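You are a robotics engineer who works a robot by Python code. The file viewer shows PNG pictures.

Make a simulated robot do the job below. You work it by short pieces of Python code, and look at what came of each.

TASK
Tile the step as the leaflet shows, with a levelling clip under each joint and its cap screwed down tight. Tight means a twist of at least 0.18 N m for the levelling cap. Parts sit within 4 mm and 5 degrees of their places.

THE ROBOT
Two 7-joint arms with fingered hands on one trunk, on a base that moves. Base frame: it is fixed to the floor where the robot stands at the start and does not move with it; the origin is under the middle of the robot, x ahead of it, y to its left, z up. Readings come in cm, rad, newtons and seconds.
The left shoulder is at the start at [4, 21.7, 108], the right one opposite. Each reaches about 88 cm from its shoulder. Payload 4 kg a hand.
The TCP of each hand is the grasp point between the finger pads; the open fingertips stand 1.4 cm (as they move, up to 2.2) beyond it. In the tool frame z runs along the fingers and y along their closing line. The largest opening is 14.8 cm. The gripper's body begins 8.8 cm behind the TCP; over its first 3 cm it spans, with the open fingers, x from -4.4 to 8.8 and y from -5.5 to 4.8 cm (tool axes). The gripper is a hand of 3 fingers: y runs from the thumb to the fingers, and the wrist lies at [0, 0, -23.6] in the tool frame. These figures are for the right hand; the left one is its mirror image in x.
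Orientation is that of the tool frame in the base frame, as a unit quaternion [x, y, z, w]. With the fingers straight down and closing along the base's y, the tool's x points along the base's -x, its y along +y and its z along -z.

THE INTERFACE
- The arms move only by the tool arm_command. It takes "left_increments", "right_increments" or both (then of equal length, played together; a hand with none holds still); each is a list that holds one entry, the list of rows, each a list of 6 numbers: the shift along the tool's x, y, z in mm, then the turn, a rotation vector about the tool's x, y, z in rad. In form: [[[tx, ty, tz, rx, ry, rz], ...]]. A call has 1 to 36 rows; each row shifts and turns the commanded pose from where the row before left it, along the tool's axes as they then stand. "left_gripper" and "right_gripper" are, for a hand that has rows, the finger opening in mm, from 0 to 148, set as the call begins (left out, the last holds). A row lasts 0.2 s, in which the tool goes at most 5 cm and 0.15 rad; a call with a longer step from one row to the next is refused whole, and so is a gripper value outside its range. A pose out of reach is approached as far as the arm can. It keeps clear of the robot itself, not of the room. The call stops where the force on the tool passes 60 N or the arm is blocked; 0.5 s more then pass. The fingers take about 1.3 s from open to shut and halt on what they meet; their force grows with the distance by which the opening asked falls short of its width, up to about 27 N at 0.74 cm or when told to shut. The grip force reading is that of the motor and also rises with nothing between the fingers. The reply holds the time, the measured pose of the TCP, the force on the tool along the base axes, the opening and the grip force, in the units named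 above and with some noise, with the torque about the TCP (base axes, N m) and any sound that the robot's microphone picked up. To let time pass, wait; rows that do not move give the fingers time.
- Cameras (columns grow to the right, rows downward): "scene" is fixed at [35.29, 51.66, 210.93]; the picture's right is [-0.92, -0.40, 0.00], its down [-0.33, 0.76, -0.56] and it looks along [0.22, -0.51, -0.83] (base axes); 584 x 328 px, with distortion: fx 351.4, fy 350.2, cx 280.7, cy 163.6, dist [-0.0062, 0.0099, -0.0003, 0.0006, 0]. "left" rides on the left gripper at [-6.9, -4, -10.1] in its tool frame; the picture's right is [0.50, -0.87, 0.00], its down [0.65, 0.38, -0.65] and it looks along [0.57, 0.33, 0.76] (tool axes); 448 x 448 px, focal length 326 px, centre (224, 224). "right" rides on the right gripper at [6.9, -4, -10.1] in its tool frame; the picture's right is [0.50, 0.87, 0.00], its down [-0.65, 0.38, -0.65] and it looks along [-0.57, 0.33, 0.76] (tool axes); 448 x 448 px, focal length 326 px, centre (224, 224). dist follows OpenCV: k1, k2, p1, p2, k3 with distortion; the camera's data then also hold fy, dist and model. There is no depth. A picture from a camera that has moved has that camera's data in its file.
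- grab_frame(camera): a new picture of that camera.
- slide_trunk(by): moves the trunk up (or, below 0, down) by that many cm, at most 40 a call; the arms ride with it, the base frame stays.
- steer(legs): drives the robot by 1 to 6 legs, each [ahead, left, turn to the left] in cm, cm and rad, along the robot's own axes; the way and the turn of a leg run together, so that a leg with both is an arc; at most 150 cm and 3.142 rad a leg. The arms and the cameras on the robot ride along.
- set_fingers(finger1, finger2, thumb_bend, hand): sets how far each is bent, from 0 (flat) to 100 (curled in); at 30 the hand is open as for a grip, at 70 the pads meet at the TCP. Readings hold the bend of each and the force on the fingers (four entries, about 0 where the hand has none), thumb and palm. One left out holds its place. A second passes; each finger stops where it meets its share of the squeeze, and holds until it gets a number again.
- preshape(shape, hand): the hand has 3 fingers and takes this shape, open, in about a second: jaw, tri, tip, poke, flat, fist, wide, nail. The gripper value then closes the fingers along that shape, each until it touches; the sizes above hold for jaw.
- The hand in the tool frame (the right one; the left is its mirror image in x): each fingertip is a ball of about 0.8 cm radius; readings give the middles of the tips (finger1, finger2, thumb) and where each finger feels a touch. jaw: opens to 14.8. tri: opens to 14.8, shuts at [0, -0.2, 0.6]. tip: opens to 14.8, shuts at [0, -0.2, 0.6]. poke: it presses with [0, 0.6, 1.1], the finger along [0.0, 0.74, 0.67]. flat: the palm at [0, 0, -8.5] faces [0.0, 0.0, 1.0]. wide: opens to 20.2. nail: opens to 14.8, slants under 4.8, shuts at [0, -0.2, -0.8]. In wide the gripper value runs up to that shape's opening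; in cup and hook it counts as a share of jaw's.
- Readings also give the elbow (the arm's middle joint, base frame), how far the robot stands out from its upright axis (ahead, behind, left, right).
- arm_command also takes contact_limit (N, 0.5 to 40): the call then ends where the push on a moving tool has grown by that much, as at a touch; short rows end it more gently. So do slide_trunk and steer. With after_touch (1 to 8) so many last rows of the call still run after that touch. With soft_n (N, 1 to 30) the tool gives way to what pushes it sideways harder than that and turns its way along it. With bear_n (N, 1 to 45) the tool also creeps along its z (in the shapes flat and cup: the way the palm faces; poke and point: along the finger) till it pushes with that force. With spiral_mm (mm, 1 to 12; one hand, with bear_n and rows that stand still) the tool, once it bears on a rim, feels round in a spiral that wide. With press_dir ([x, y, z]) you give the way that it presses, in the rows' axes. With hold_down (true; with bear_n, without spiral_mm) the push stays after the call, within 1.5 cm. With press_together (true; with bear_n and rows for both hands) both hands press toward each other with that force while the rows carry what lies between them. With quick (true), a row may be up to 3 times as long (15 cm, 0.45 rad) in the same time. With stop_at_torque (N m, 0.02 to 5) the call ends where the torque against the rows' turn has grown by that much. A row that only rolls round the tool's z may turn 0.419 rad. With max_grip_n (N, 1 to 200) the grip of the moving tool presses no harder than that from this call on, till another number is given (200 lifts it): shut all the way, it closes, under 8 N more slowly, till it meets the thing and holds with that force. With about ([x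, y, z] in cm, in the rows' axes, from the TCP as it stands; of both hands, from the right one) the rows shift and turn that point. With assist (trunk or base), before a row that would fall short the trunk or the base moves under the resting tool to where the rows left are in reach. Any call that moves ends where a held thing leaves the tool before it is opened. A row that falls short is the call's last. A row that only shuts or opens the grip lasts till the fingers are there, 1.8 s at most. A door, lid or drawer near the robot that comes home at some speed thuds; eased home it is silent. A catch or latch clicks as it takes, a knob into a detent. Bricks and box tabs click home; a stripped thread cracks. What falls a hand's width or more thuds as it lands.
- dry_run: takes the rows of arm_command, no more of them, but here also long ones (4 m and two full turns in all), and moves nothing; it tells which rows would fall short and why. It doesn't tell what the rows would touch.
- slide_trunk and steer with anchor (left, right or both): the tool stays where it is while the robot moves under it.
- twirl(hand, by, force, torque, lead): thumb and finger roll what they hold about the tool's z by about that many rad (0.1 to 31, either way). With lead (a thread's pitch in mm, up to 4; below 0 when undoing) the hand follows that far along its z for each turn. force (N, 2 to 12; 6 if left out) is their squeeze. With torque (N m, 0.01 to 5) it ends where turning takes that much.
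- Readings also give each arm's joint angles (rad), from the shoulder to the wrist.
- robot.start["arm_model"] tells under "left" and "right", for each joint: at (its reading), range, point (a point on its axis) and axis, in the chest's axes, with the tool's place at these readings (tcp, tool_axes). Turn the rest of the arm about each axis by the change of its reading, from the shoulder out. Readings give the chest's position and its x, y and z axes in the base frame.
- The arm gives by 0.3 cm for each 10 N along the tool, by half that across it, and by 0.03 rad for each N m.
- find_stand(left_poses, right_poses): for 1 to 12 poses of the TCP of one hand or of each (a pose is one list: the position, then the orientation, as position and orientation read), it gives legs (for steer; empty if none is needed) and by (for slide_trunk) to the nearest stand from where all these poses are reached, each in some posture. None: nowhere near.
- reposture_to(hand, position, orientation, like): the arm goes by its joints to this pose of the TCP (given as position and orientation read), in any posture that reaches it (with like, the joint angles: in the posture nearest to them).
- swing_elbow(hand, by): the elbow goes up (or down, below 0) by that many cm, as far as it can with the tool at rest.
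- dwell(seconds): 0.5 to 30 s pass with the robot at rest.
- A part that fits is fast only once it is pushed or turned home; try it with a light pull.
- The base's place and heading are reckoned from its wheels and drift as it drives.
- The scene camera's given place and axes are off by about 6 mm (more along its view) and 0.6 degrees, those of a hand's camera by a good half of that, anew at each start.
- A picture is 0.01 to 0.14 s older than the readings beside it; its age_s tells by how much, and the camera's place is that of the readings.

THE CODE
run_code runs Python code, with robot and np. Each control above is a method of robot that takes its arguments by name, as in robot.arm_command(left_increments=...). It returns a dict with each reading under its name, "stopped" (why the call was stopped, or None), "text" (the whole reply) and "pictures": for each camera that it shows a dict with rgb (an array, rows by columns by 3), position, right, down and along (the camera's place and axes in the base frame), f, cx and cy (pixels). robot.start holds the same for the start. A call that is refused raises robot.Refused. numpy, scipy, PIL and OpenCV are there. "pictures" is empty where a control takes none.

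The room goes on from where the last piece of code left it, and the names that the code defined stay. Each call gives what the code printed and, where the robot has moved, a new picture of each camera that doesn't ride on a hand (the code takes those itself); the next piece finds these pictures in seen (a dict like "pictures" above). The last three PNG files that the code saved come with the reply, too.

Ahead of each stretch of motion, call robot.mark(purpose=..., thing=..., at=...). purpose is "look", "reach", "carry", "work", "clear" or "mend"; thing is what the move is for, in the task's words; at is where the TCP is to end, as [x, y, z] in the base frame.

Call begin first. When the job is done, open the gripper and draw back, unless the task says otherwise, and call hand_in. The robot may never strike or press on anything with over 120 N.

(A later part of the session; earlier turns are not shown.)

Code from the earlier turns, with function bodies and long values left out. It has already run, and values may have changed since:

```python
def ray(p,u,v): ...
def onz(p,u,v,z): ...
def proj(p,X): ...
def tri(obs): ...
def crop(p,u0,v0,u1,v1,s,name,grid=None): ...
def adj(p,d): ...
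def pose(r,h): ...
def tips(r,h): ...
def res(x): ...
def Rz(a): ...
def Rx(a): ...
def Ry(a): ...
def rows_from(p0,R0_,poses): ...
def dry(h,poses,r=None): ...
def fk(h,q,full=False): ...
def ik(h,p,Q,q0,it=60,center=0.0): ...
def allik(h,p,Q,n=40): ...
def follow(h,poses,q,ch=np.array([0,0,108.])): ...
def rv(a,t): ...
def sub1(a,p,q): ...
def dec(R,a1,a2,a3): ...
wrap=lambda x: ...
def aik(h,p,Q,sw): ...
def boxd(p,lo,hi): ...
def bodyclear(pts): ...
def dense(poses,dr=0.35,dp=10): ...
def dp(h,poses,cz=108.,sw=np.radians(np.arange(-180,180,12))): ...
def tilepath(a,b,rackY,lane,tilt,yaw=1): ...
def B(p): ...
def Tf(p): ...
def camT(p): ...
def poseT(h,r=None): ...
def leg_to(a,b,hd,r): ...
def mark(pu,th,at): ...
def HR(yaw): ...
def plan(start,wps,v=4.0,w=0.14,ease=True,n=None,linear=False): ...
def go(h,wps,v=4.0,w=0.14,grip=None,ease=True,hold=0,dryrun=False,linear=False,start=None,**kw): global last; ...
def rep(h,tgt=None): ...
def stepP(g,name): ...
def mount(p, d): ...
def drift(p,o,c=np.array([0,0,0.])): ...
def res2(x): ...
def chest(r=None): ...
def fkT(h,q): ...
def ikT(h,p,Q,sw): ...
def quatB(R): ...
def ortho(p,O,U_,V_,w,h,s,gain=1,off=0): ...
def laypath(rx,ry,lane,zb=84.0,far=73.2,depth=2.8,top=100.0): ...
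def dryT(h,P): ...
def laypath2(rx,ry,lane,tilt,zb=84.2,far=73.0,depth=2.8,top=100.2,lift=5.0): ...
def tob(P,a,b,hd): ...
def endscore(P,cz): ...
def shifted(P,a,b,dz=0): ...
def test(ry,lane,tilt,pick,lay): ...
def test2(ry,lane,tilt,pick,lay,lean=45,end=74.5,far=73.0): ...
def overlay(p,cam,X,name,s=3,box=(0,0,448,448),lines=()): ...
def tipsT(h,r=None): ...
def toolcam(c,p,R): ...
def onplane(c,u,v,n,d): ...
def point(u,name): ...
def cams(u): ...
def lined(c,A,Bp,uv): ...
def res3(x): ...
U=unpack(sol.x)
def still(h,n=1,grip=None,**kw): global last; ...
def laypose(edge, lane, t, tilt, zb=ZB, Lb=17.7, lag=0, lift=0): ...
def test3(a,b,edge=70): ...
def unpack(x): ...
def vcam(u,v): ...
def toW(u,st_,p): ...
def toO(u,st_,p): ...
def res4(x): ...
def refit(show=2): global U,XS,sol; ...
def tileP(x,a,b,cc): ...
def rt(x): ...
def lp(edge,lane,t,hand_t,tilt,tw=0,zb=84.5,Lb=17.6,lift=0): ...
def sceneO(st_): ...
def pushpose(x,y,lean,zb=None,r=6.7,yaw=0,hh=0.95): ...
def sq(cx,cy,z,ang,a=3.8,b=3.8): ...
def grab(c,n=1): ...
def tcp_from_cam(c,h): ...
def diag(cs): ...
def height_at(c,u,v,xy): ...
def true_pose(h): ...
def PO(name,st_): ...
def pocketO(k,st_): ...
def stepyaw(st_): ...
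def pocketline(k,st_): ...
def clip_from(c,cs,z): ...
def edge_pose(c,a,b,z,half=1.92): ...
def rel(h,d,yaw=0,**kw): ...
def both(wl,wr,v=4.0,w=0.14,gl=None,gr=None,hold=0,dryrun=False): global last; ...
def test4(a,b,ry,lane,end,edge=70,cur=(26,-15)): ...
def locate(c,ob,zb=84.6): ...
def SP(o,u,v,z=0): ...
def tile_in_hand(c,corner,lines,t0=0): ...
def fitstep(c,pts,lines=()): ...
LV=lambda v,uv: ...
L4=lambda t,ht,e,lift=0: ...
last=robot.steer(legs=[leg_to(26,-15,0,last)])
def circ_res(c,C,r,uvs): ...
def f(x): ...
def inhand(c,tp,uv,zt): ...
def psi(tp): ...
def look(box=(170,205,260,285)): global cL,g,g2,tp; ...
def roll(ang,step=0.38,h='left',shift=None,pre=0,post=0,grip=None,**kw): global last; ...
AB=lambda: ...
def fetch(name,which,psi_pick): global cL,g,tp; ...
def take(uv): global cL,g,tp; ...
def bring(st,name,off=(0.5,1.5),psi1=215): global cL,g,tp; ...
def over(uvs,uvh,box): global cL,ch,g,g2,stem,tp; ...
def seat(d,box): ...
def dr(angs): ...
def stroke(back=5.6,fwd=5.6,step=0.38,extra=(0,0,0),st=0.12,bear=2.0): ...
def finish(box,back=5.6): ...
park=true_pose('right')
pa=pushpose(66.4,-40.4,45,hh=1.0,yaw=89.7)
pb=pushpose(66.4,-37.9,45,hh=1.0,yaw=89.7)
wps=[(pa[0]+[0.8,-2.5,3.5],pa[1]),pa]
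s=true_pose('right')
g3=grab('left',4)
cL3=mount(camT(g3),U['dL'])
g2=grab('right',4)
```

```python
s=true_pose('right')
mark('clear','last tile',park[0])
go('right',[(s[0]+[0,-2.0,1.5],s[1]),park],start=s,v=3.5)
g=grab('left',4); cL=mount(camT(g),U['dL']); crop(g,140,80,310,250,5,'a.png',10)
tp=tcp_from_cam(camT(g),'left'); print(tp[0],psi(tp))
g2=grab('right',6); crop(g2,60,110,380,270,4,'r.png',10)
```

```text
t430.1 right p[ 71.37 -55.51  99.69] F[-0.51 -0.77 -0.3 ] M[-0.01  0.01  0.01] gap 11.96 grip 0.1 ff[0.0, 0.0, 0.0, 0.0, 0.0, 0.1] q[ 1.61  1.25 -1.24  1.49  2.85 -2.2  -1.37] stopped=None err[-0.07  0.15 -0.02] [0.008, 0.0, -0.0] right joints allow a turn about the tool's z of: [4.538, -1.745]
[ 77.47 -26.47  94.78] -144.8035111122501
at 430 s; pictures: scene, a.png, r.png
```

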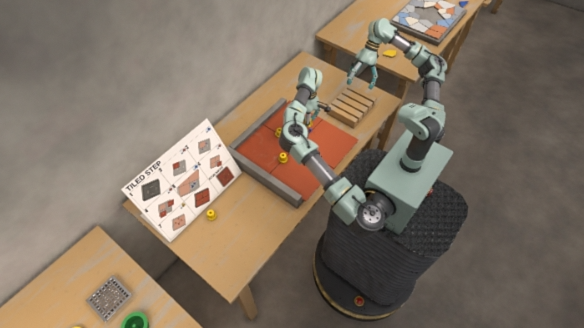

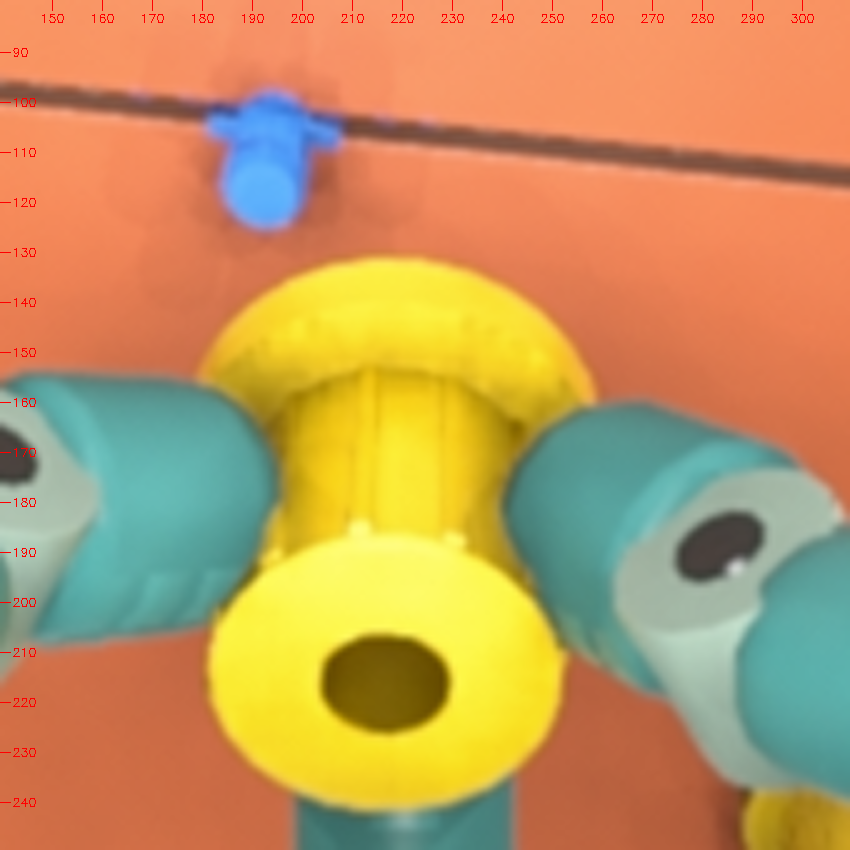

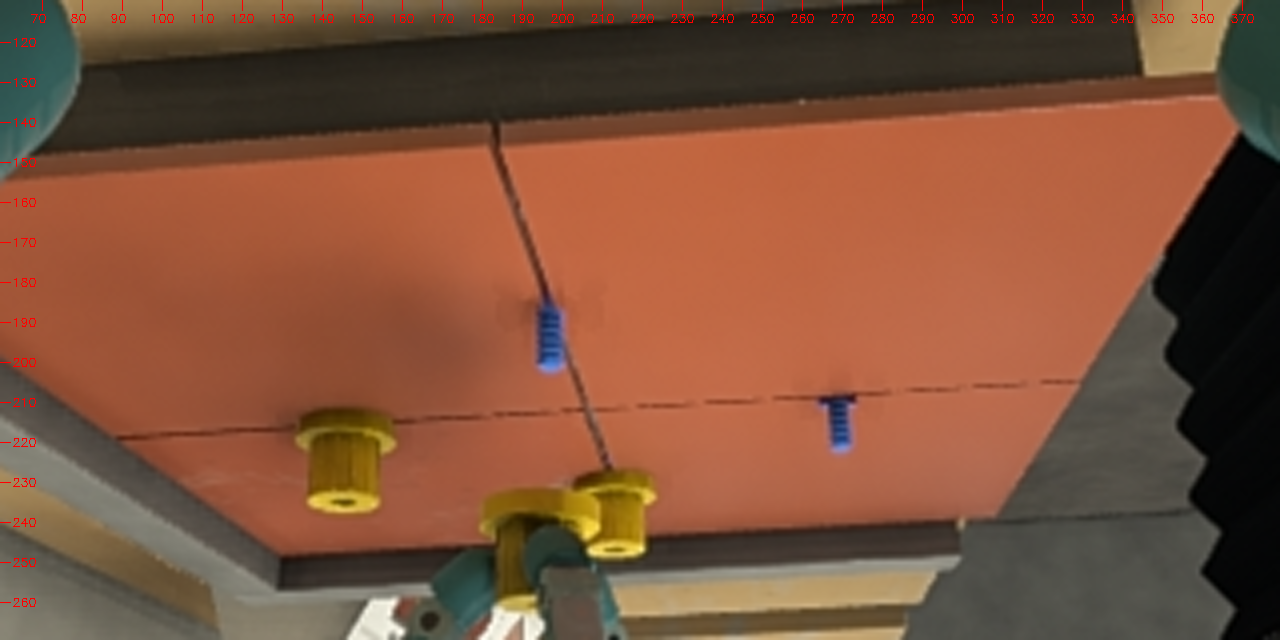

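```python
boxR=(155,165,245,245)
mark('carry','third levelling cap',[76.6,-28.1,89.5])
over((192.5,118.3),(216.7,216.1),boxR)
```

```text
stem [ 76.66 -28.16  87.65] ch [-0.11  0.15  0.  ]
t431.5 left p[ 76.52 -27.74  90.78] F[ 0.37  0.52 -0.2 ] M[ 0.04 -0.02 -0.02] gap 2.33 grip 12.4 ff[12.0, 9.9, 0.1, 0.1, 8.7, 0.0] q[ 1.72 -0.14 -1.59  1.16 -2.05  1.93  2.87] stopped=None err[-0.15  0.23 -0.02] [0.001, -0.006, 0.004] left joints allow a turn about the tool's z of: [5.934, -0.175]
tcp [ 76.67 -28.19  90.88] cap [ 76.67 -28.37  90.88] psi -144.7 [[-1.74, 0.98, 0.5], [1.4, 0.86, 0.66], [-0.03, -1.77, 0.53]]
at 432 s; pictures: scene, l.png, r.png
```

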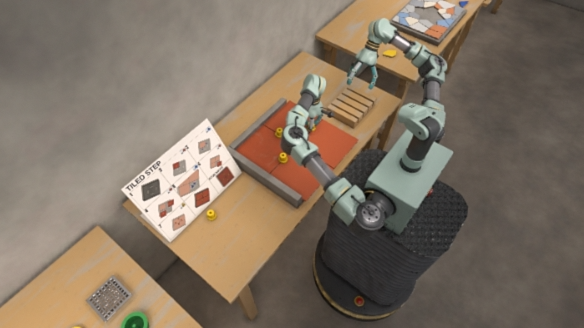

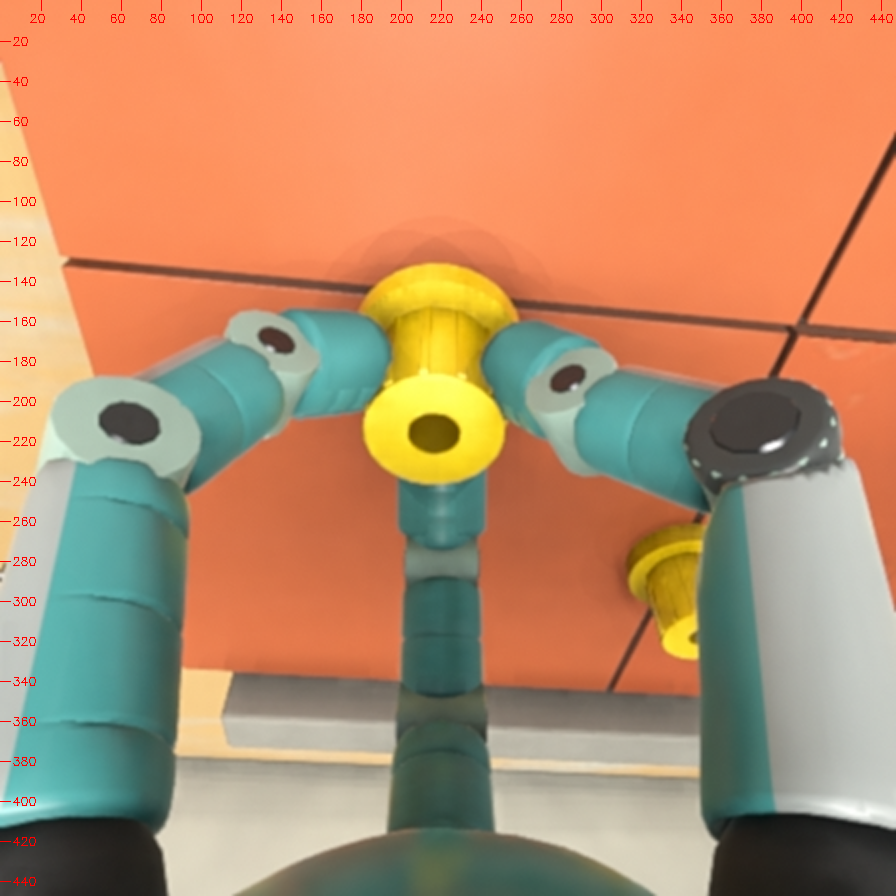

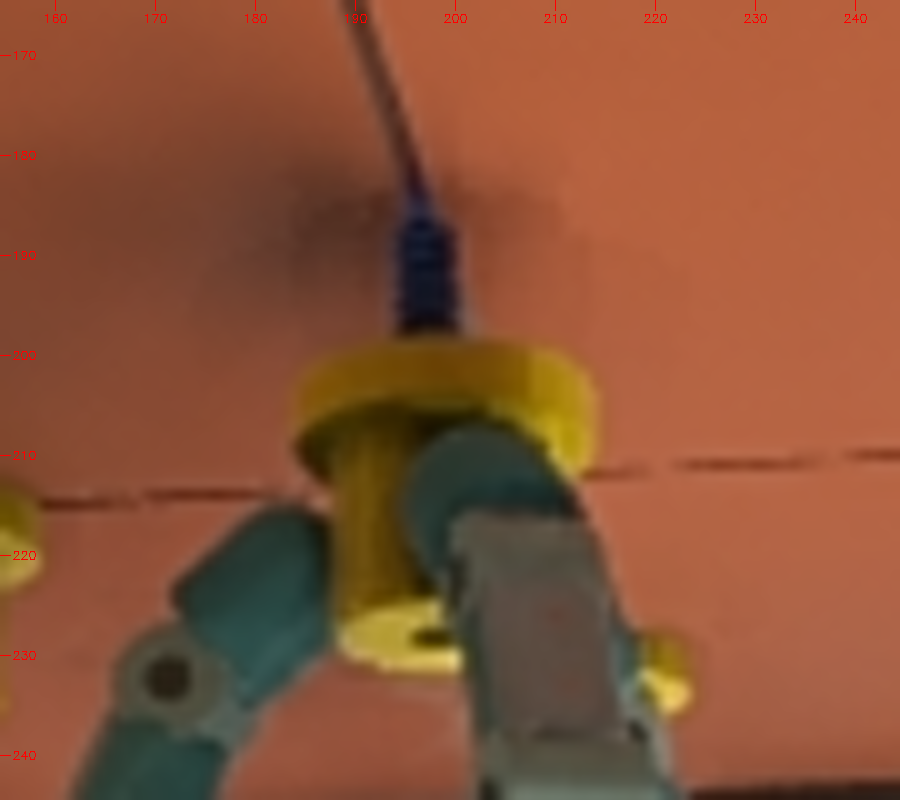

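```python
a,b,st_=onz(cL3,28.2,86,85.4),onz(cL3,354.3,119,85.4),onz(cL3,194.2,103.6,85.4); fr=(st_[1]-a[1])/(b[1]-a[1]); print(a,b,st_,fr)
a,b=onz(cL,31.5,130.3,85.4),onz(cL,398.5,163.6,85.4); st_=a+fr*(b-a)
ch=inhand(cL,tp,(216.6,216.3),-0.6); ch[2]=0; cc=tp[0]+tp[1]@ch; print(st_,cc,ch)
d=np.array([0.22,st_[1]-cc[1],0]); print(d)
assert np.linalg.norm(d)<0.4
seat(d,boxR)
```

```text
[ 76.69 -37.98  85.4 ] [ 76.79 -18.03  85.4 ] [ 76.78 -28.18  85.4 ] 0.491156090125678
[ 76.84 -28.31  85.4 ] [ 76.68 -28.38  90.88] [-0.1   0.16  0.  ]
[0.22 0.07 0.  ]
t433.6 left p[ 76.76 -27.74  89.58] F[-1.84 -0.11  1.7 ] M[-0.    0.05 -0.01] gap 2.32 grip 11.6 ff[12.2, 9.4, 0.0, 0.0, 9.0, 0.0] q[ 1.69 -0.14 -1.6   1.16 -2.06  1.91  2.87] stopped=stopped in row 8 (left hand): the force on the tool changed by as much as was asked; the commanded pose now lies on the row's line, as far along as the tool got err[-0.13  0.39  0.58] [-0.001, -0.003, -0.0] left joints allow a turn about the tool's z of: [5.934, -0.175] stopped in row 8 (left hand): the force on the tool changed by as much as was asked; the commanded pose now lies on the row's line, as far along as the tool got
tcp [ 76.65 -28.07  89.41] cap [ 76.66 -28.26  89.41] psi -144.7 [[-1.74, 0.98, 0.5], [1.45, 0.72, 0.59], [-0.03, -1.77, 0.53]]
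at 434 s; pictures: scene, l.png, r.png
```

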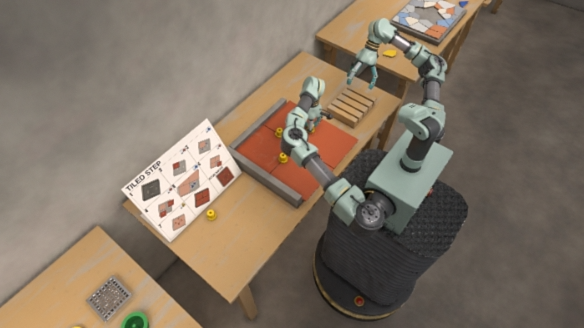

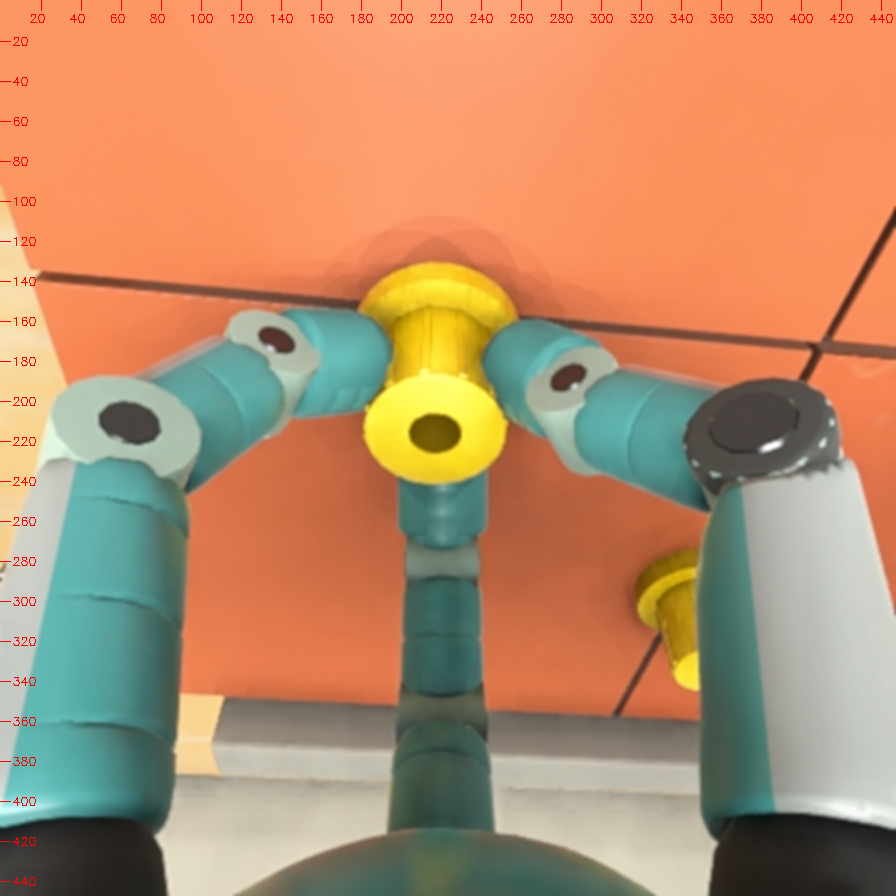

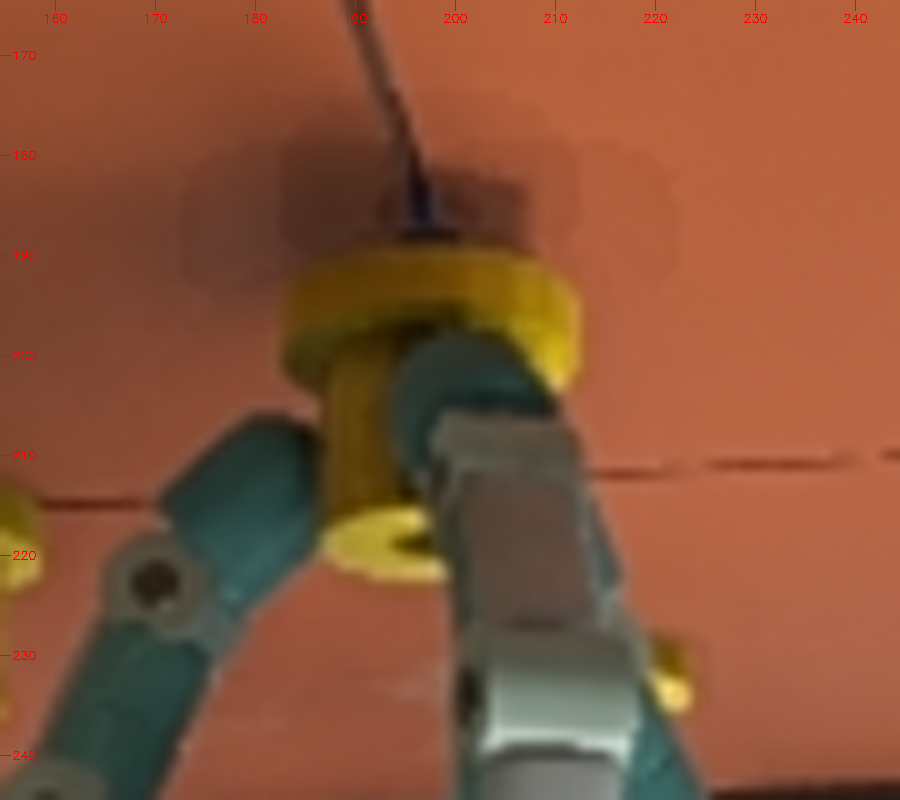

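```python
ch=np.array([-0.1,0.15,0])
mark('work','third levelling cap',[76.7,-28.1,88.05])
roll(5.6,about=AB(),shift=[-0.06,0,0],bear_n=2.5,stop_at_torque=0.12)
look(boxR)
```

```text
t437.8 left p[ 76.66 -27.93  89.36] F[-0.89  1.31  1.1 ] M[ 0.03 -0.01  0.06] gap 2.34 grip 12.0 ff[11.9, 9.5, 0.1, 0.1, 9.1, 0.1] q[ 1.86 -0.17 -1.89  1.17 -1.65  1.61 -2.6 ] stopped=None left joints allow a turn about the tool's z of: [0.349, -5.934]
tcp [ 76.64 -28.22  89.27] cap [ 76.76 -28.36  89.28] psi -103.3 [[-1.74, 0.98, 0.5], [1.48, 0.85, 0.49], [-0.02, -1.66, 0.51]]
at 438 s; pictures: scene, l.png, r.png
```

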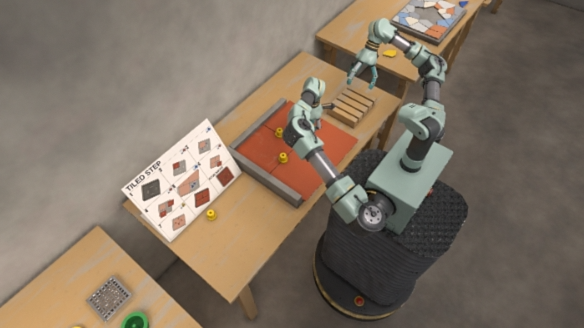

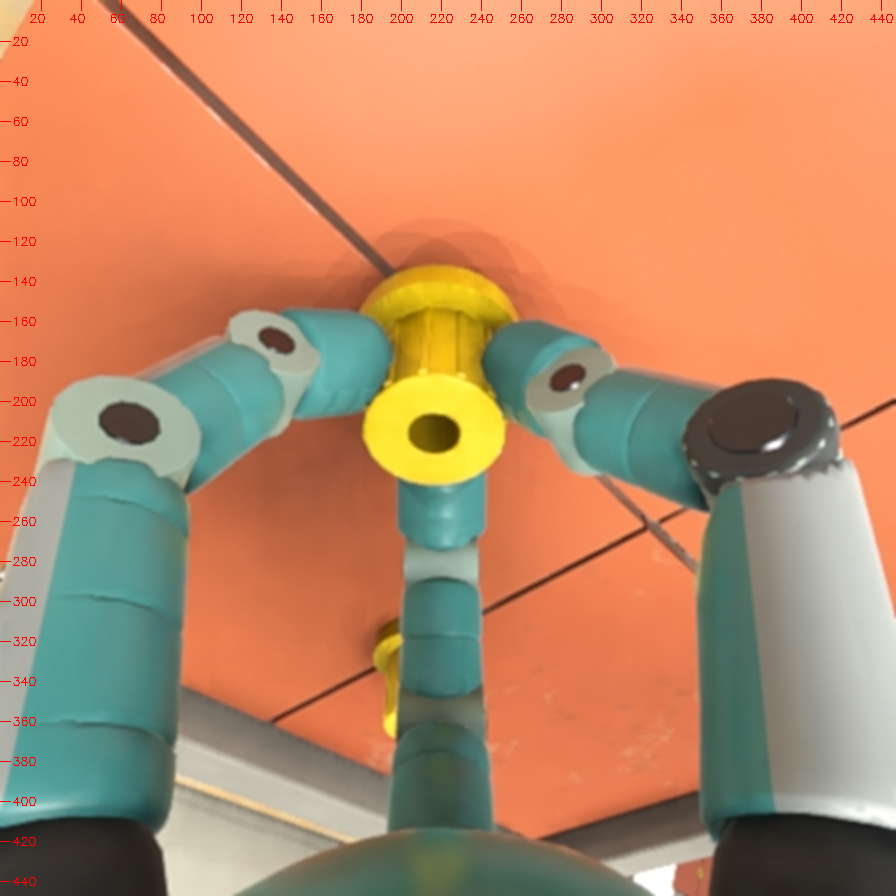

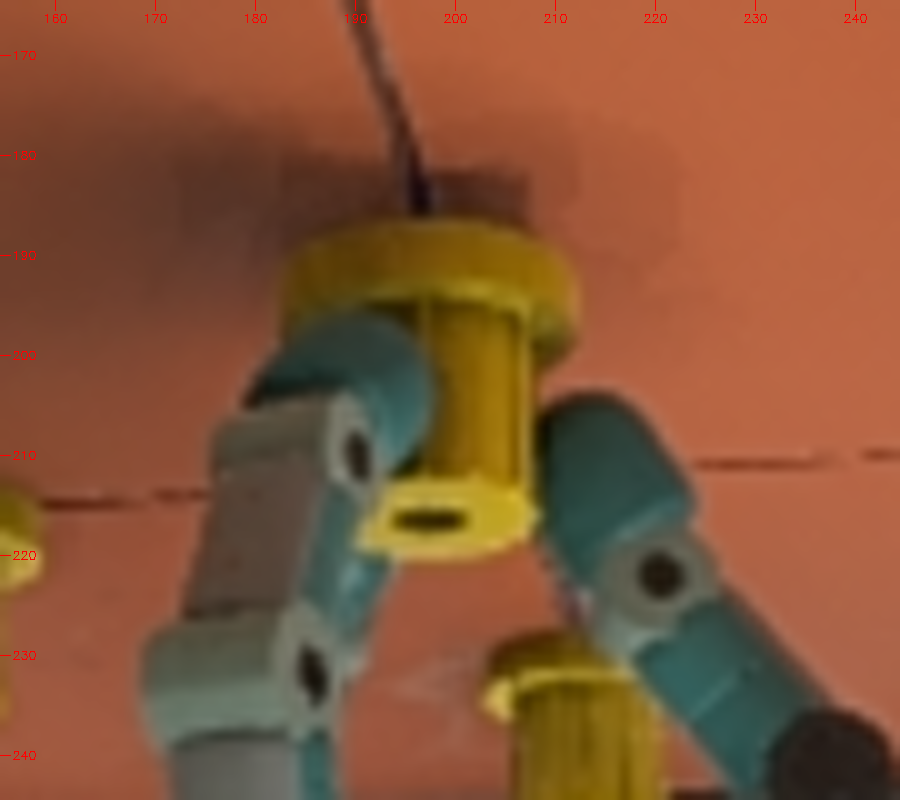

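```python
for i in range(3):
    r=stroke(step=0.38 if i<2 else 0.33)
    F=Tf(last['left_wrist_force'])
    if r or np.linalg.norm(F[:2])>4: break
look(boxR)
```

```text
t441.5 left p[ 76.7  -27.87  89.31] F[-0.63  0.03 -0.2 ] M[ 0.   -0.01  0.  ] gap 4.06 grip 0.1 ff[0.1, 0.0, 0.0, 0.1, 0.0, 0.1] q[ 1.75 -0.15 -1.7   1.16 -1.91  1.81  2.95] stopped=None left joints allow a turn about the tool's z of: [5.934, 0.0]
t447.4 left p[ 76.54 -27.87  88.96] F[-1.78  1.16  0.8 ] M[0.04 0.02 0.04] gap 2.19 grip 12.5 ff[13.0, 9.6, 0.1, 0.0, 12.0, 0.0] q[ 1.86 -0.18 -1.91  1.16 -1.62  1.61 -2.61] stopped=None left joints allow a turn about the tool's z of: [0.349, -5.585]
t451.1 left p[ 76.68 -27.81  88.98] F[-0.52  0.37  0.8 ] M[ 0.    0.03 -0.02] gap 4.06 grip 0.0 ff[0.1, 0.0, 0.1, 0.0, 0.1, 0.0] q[ 1.8  -0.15 -1.78  1.17 -1.79  1.73  2.98] stopped=None left joints allow a turn about the tool's z of: [5.934, 0.0]
t456.8 left p[ 76.4  -27.74  88.78] F[-1.71  2.74  1.2 ] M[-0.02  0.05  0.02] gap 2.14 grip 11.5 ff[12.8, 10.4, 0.1, 0.0, 12.2, 0.0] q[ 1.87 -0.17 -1.92  1.18 -1.6   1.59 -2.6 ] stopped=None left joints allow a turn about the tool's z of: [0.349, -5.585]
t460.5 left p[ 76.66 -27.7   88.76] F[-0.24 -1.    0.6 ] M[-0.02 -0.01 -0.03] gap 4.03 grip 0.0 ff[0.1, 0.1, 0.0, 0.0, 0.0, 0.0] q[ 1.82 -0.16 -1.83  1.18 -1.74  1.68  2.99] stopped=None left joints allow a turn about the tool's z of: [5.934, 0.0]
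t466.6 left p[ 76.37 -27.85  88.47] F[-1.15  0.4   2.5 ] M[0.02 0.02 0.03] gap 2.06 grip 12.0 ff[11.3, 9.5, 0.0, 0.0, 11.3, 0.0] q[ 1.87 -0.17 -1.93  1.19 -1.6   1.57 -2.58] stopped=None left joints allow a turn about the tool's z of: [0.349, -5.585]
tcp [ 76.55 -27.89  88.27] cap [ 76.67 -28.02  88.27] psi -103.2 [[-1.68, 1.03, 0.57], [1.62, 0.85, 0.47], [0.02, -1.68, 0.54]]
at 467 s; pictures: scene, l.png, r.png
```

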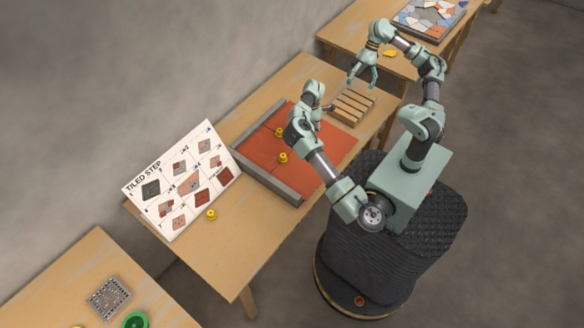

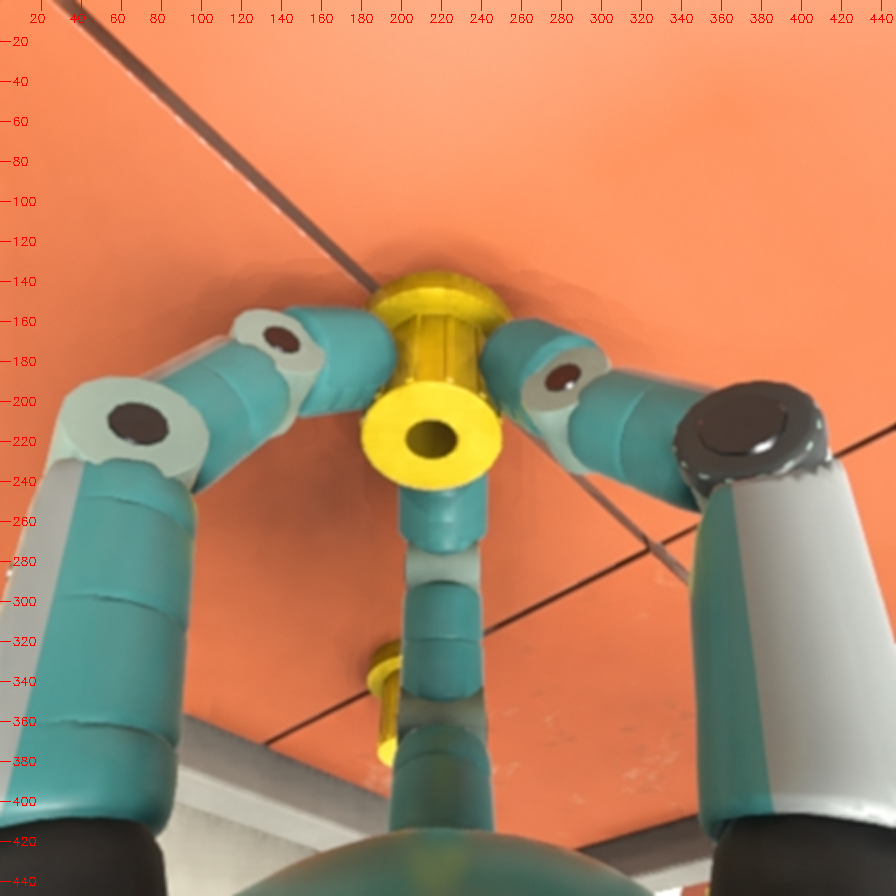

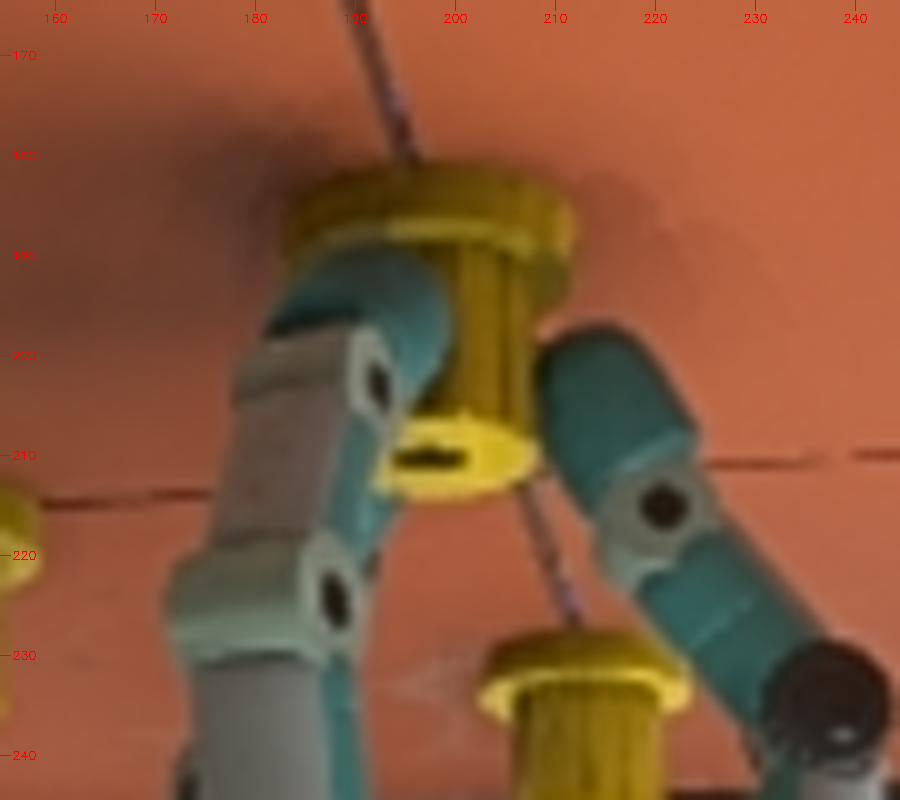

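```python
finish(boxR,back=5.3)
```

```text
t470.2 left p[ 76.59 -27.76  88.56] F[-0.17 -0.15  0.6 ] M[ 0.03 -0.    0.02] gap 3.83 grip 0.0 ff[0.1, 0.0, 0.1, 0.0, 0.1, 0.0] q[ 1.85 -0.16 -1.88  1.18 -1.67  1.63  2.7 ] stopped=None left joints allow a turn about the tool's z of: [5.585, -0.349]
t476.6 left p[ 76.63 -27.97  88.27] F[ 0.6  -0.66  0.5 ] M[-0.01  0.02  0.09] gap 2.16 grip 12.4 ff[13.2, 11.8, 0.1, 0.0, 10.6, 0.0] q[ 1.87 -0.18 -1.92  1.16 -1.6   1.59 -0.28] stopped=stopped in row 21 (left hand): the torque grew by the amount asked; the commanded pose is now the measured one left joints allow a turn about the tool's z of: [2.618, -3.316] stopped in row 21 (left hand): the torque grew by the amount asked; the commanded pose is now the measured one
torque 0.08999999999999998
t479.7 left p[ 76.59 -27.94  88.26] F[-0.1  -2.94 -0.4 ] M[-0.05  0.02  0.3 ] gap 2.16 grip 17.6 ff[18.4, 16.8, 0.0, 0.0, 16.9, 0.0] q[ 1.87 -0.18 -1.92  1.16 -1.6   1.59 -0.51] stopped=stopped in row 8 (left hand): the torque grew by the amount asked; the commanded pose is now the measured one left joints allow a turn about the tool's z of: [2.443, -3.491] stopped in row 8 (left hand): the torque grew by the amount asked; the commanded pose is now the measured one
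tcp [ 76.51 -27.99  88.15] cap [ 76.56 -27.82  88.15] psi 16.6 [[-1.62, 1.0, 0.69], [1.72, 0.88, 0.54], [-0.03, -1.7, 0.46]]
at 480 s; pictures: scene, l.png, r.png
```

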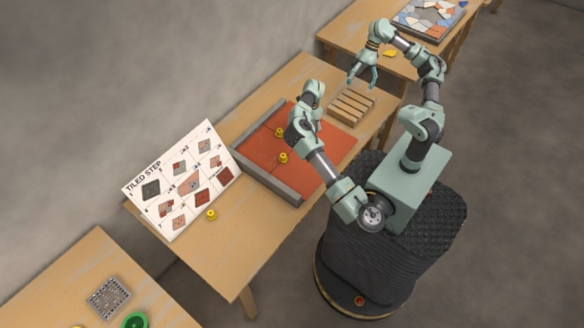

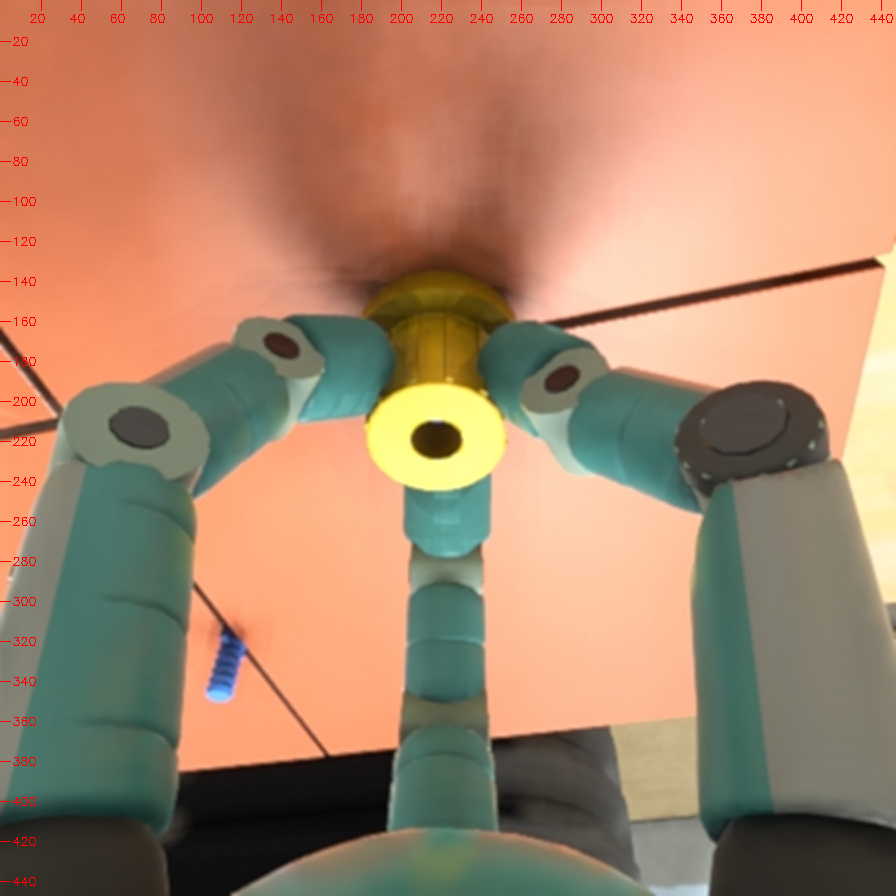

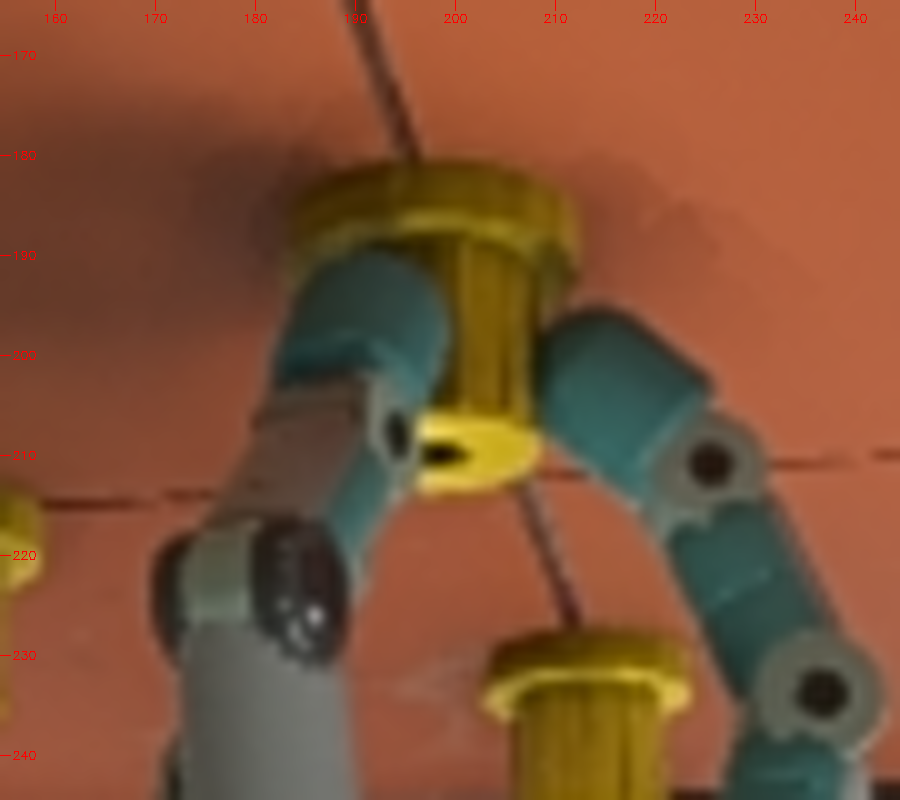

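```python
fetch('A',('third levelling cap','fourth levelling cap'),150)
crop(g,0,0,448,448,2,'l.png',20)
g2=grab('right',6); crop(g2,60,110,380,270,4,'r.png',10)
```

```text
t481.0 left p[ 76.6  -27.89  88.23] F[-0.5  -0.45  0.2 ] M[ 0.01 -0.02 -0.04] gap 5.09 grip 0.1 ff[0.0, 0.0, 0.0, 0.0, 0.1, 0.0] q[ 1.87 -0.18 -1.92  1.16 -1.6   1.59 -0.52] stopped=None left joints allow a turn about the tool's z of: [2.443, -3.491]
[[-2.87, 1.67, 0.59], [2.93, 1.66, 0.62], [-0.02, -3.35, 0.53]] [56.0, 56.0, 56.0]
19 every row is in reach
left fingertips at the last pose, as now bent (base frame): [[85.9, 6.7, 86.8], [89.9, 2.5, 86.8], [91.6, 8.2, 86.8]]
t485.9 left p[84.15 30.02 87.41] F[-0.11  0.38  0.1 ] M[ 0.01 -0.05 -0.01] gap 5.09 grip 0.0 ff[0.0, 0.0, 0.0, 0.1, 0.0, 0.0] q[ 1.91  0.83 -2.16  1.1  -1.71  1.66  0.71] stopped=None err[-0.12  0.35  0.11] [-0.004, 0.0, 0.003] left joints allow a turn about the tool's z of: [3.665, -2.269]
[84.11 29.82 87.33] 150.0377130432446
at 486 s; pictures: scene, a.png, l.png, r.png
```

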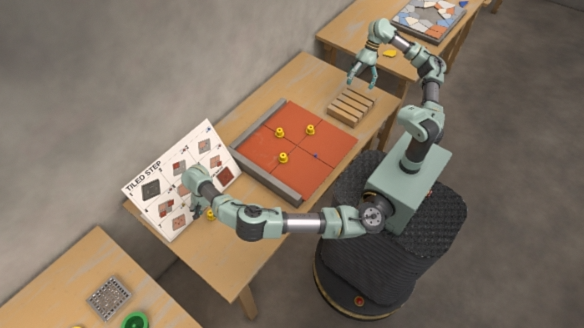

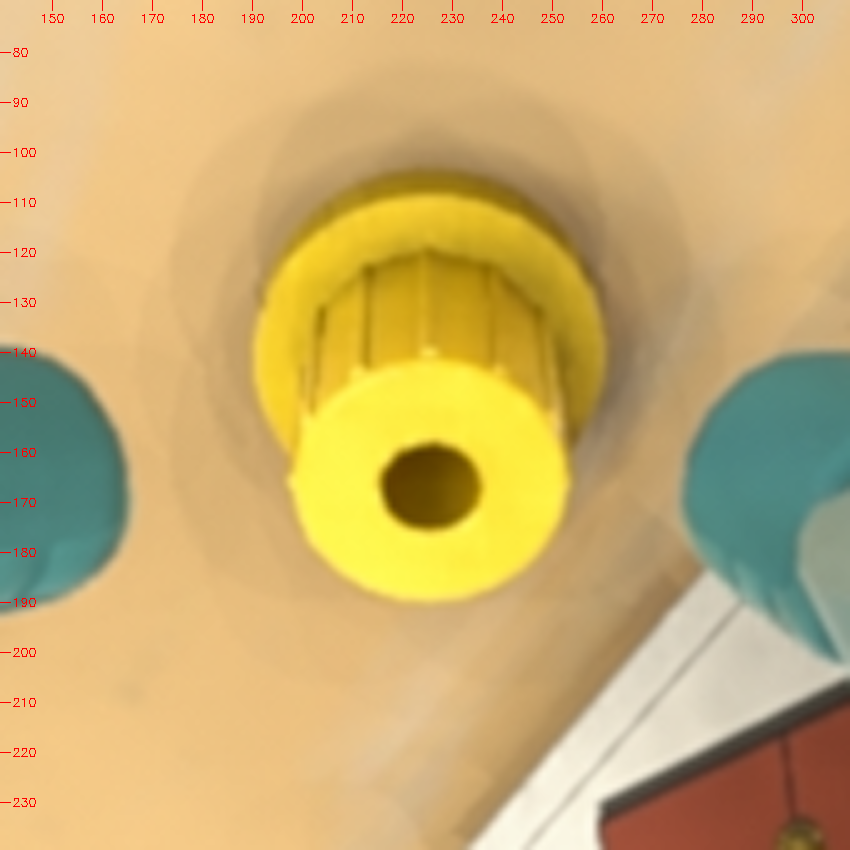

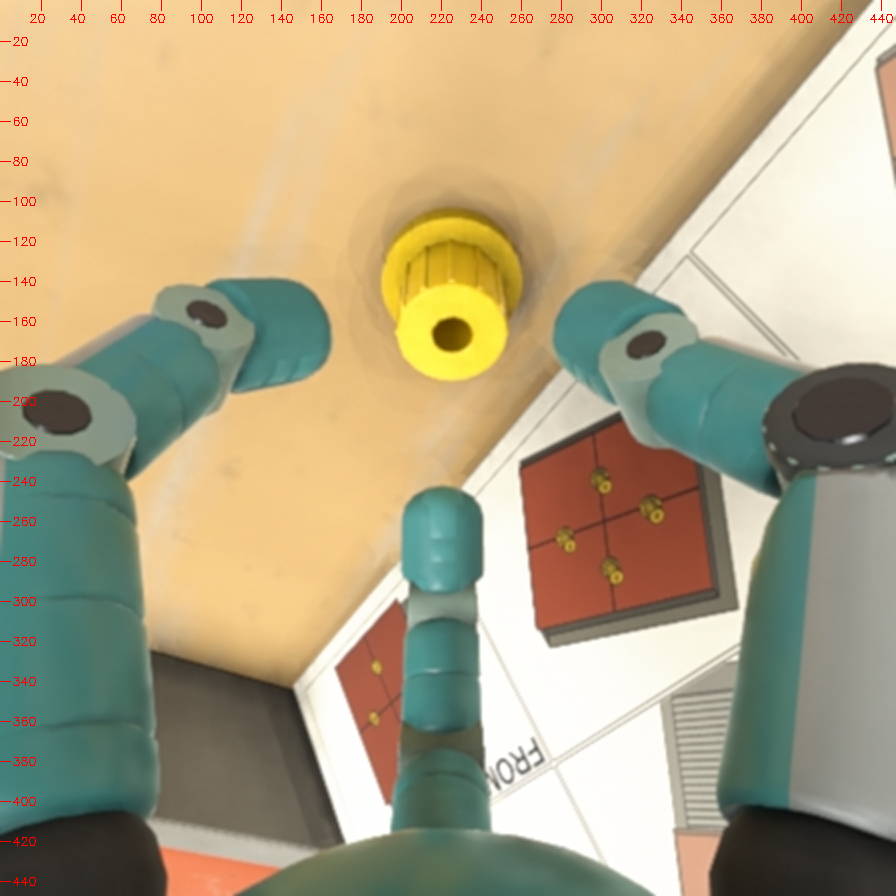

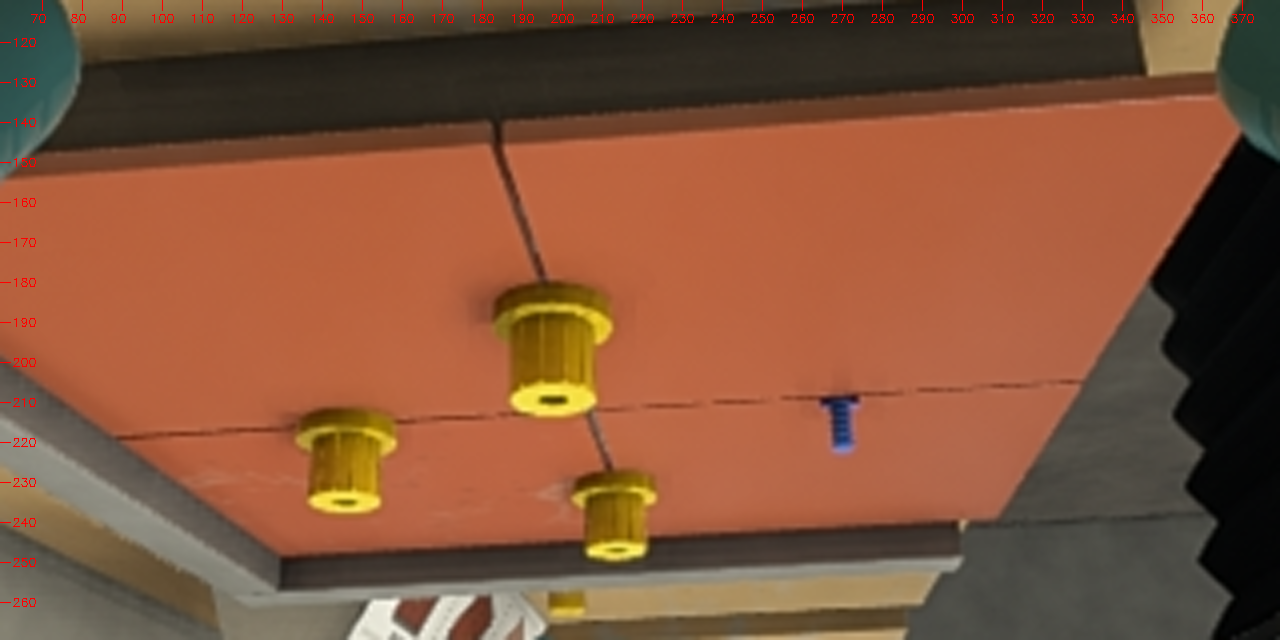

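```python
take((225.8,166.8))
bring((66.45,-18.0),'fourth levelling cap')
```

```text
cap [84.46 29.65 83.6 ] target [84.51 29.76 83.  ]
t487.1 left p[84.53 29.83 83.11] F[-0.44  0.08  0.1 ] M[-0.05  0.02  0.02] gap 5.09 grip 0.0 ff[0.0, 0.0, 0.1, 0.0, 0.1, 0.1] q[ 1.81  0.83 -2.13  1.08 -1.7   1.57  0.75] stopped=None err[0.03 0.07 0.11] [-0.004, 0.0, -0.001] left joints allow a turn about the tool's z of: [3.665, -2.269]
t489.1 left p[84.61 29.82 83.15] F[ 0.1   0.03 -0.3 ] M[ 0.03 -0.01 -0.02] gap 2.31 grip 8.4 ff[7.6, 6.9, 0.0, 0.0, 7.5, 0.0] q[ 1.81  0.83 -2.13  1.08 -1.7   1.57  0.74] stopped=None left joints allow a turn about the tool's z of: [3.665, -2.269]
[[-1.51, 0.94, 0.52], [1.75, 1.0, 0.49], [0.03, -1.98, 0.59]] [65.0, 64.0, 64.0]
[84.57 29.69 82.92]
16 every row is in reach
left fingertips at the last pose, as now bent (base frame): [[58.8, -35.4, 94.3], [61.9, -34.4, 94.3], [59.3, -32.3, 94.2]]
t493.1 left p[ 67.   -16.45  94.86] F[ 0.47  0.55 -0.5 ] M[-0.01 -0.    0.01] gap 2.35 grip 8.0 ff[7.3, 8.0, 0.0, 0.0, 8.4, 0.0] q[ 1.63  0.18 -1.28  1.85 -2.29  2.34  3.01] stopped=None err[0.05 0.05 0.06] [0.005, 0.004, 0.002] left joints allow a turn about the tool's z of: [6.109, -0.349]
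[ 66.93 -16.65  94.55] -144.9504957715877 [[-1.51, 0.83, 0.52], [1.76, 1.03, 0.48], [0.04, -1.87, 0.52]]
at 493 s; pictures: scene, b.png, l.png, a.png
```

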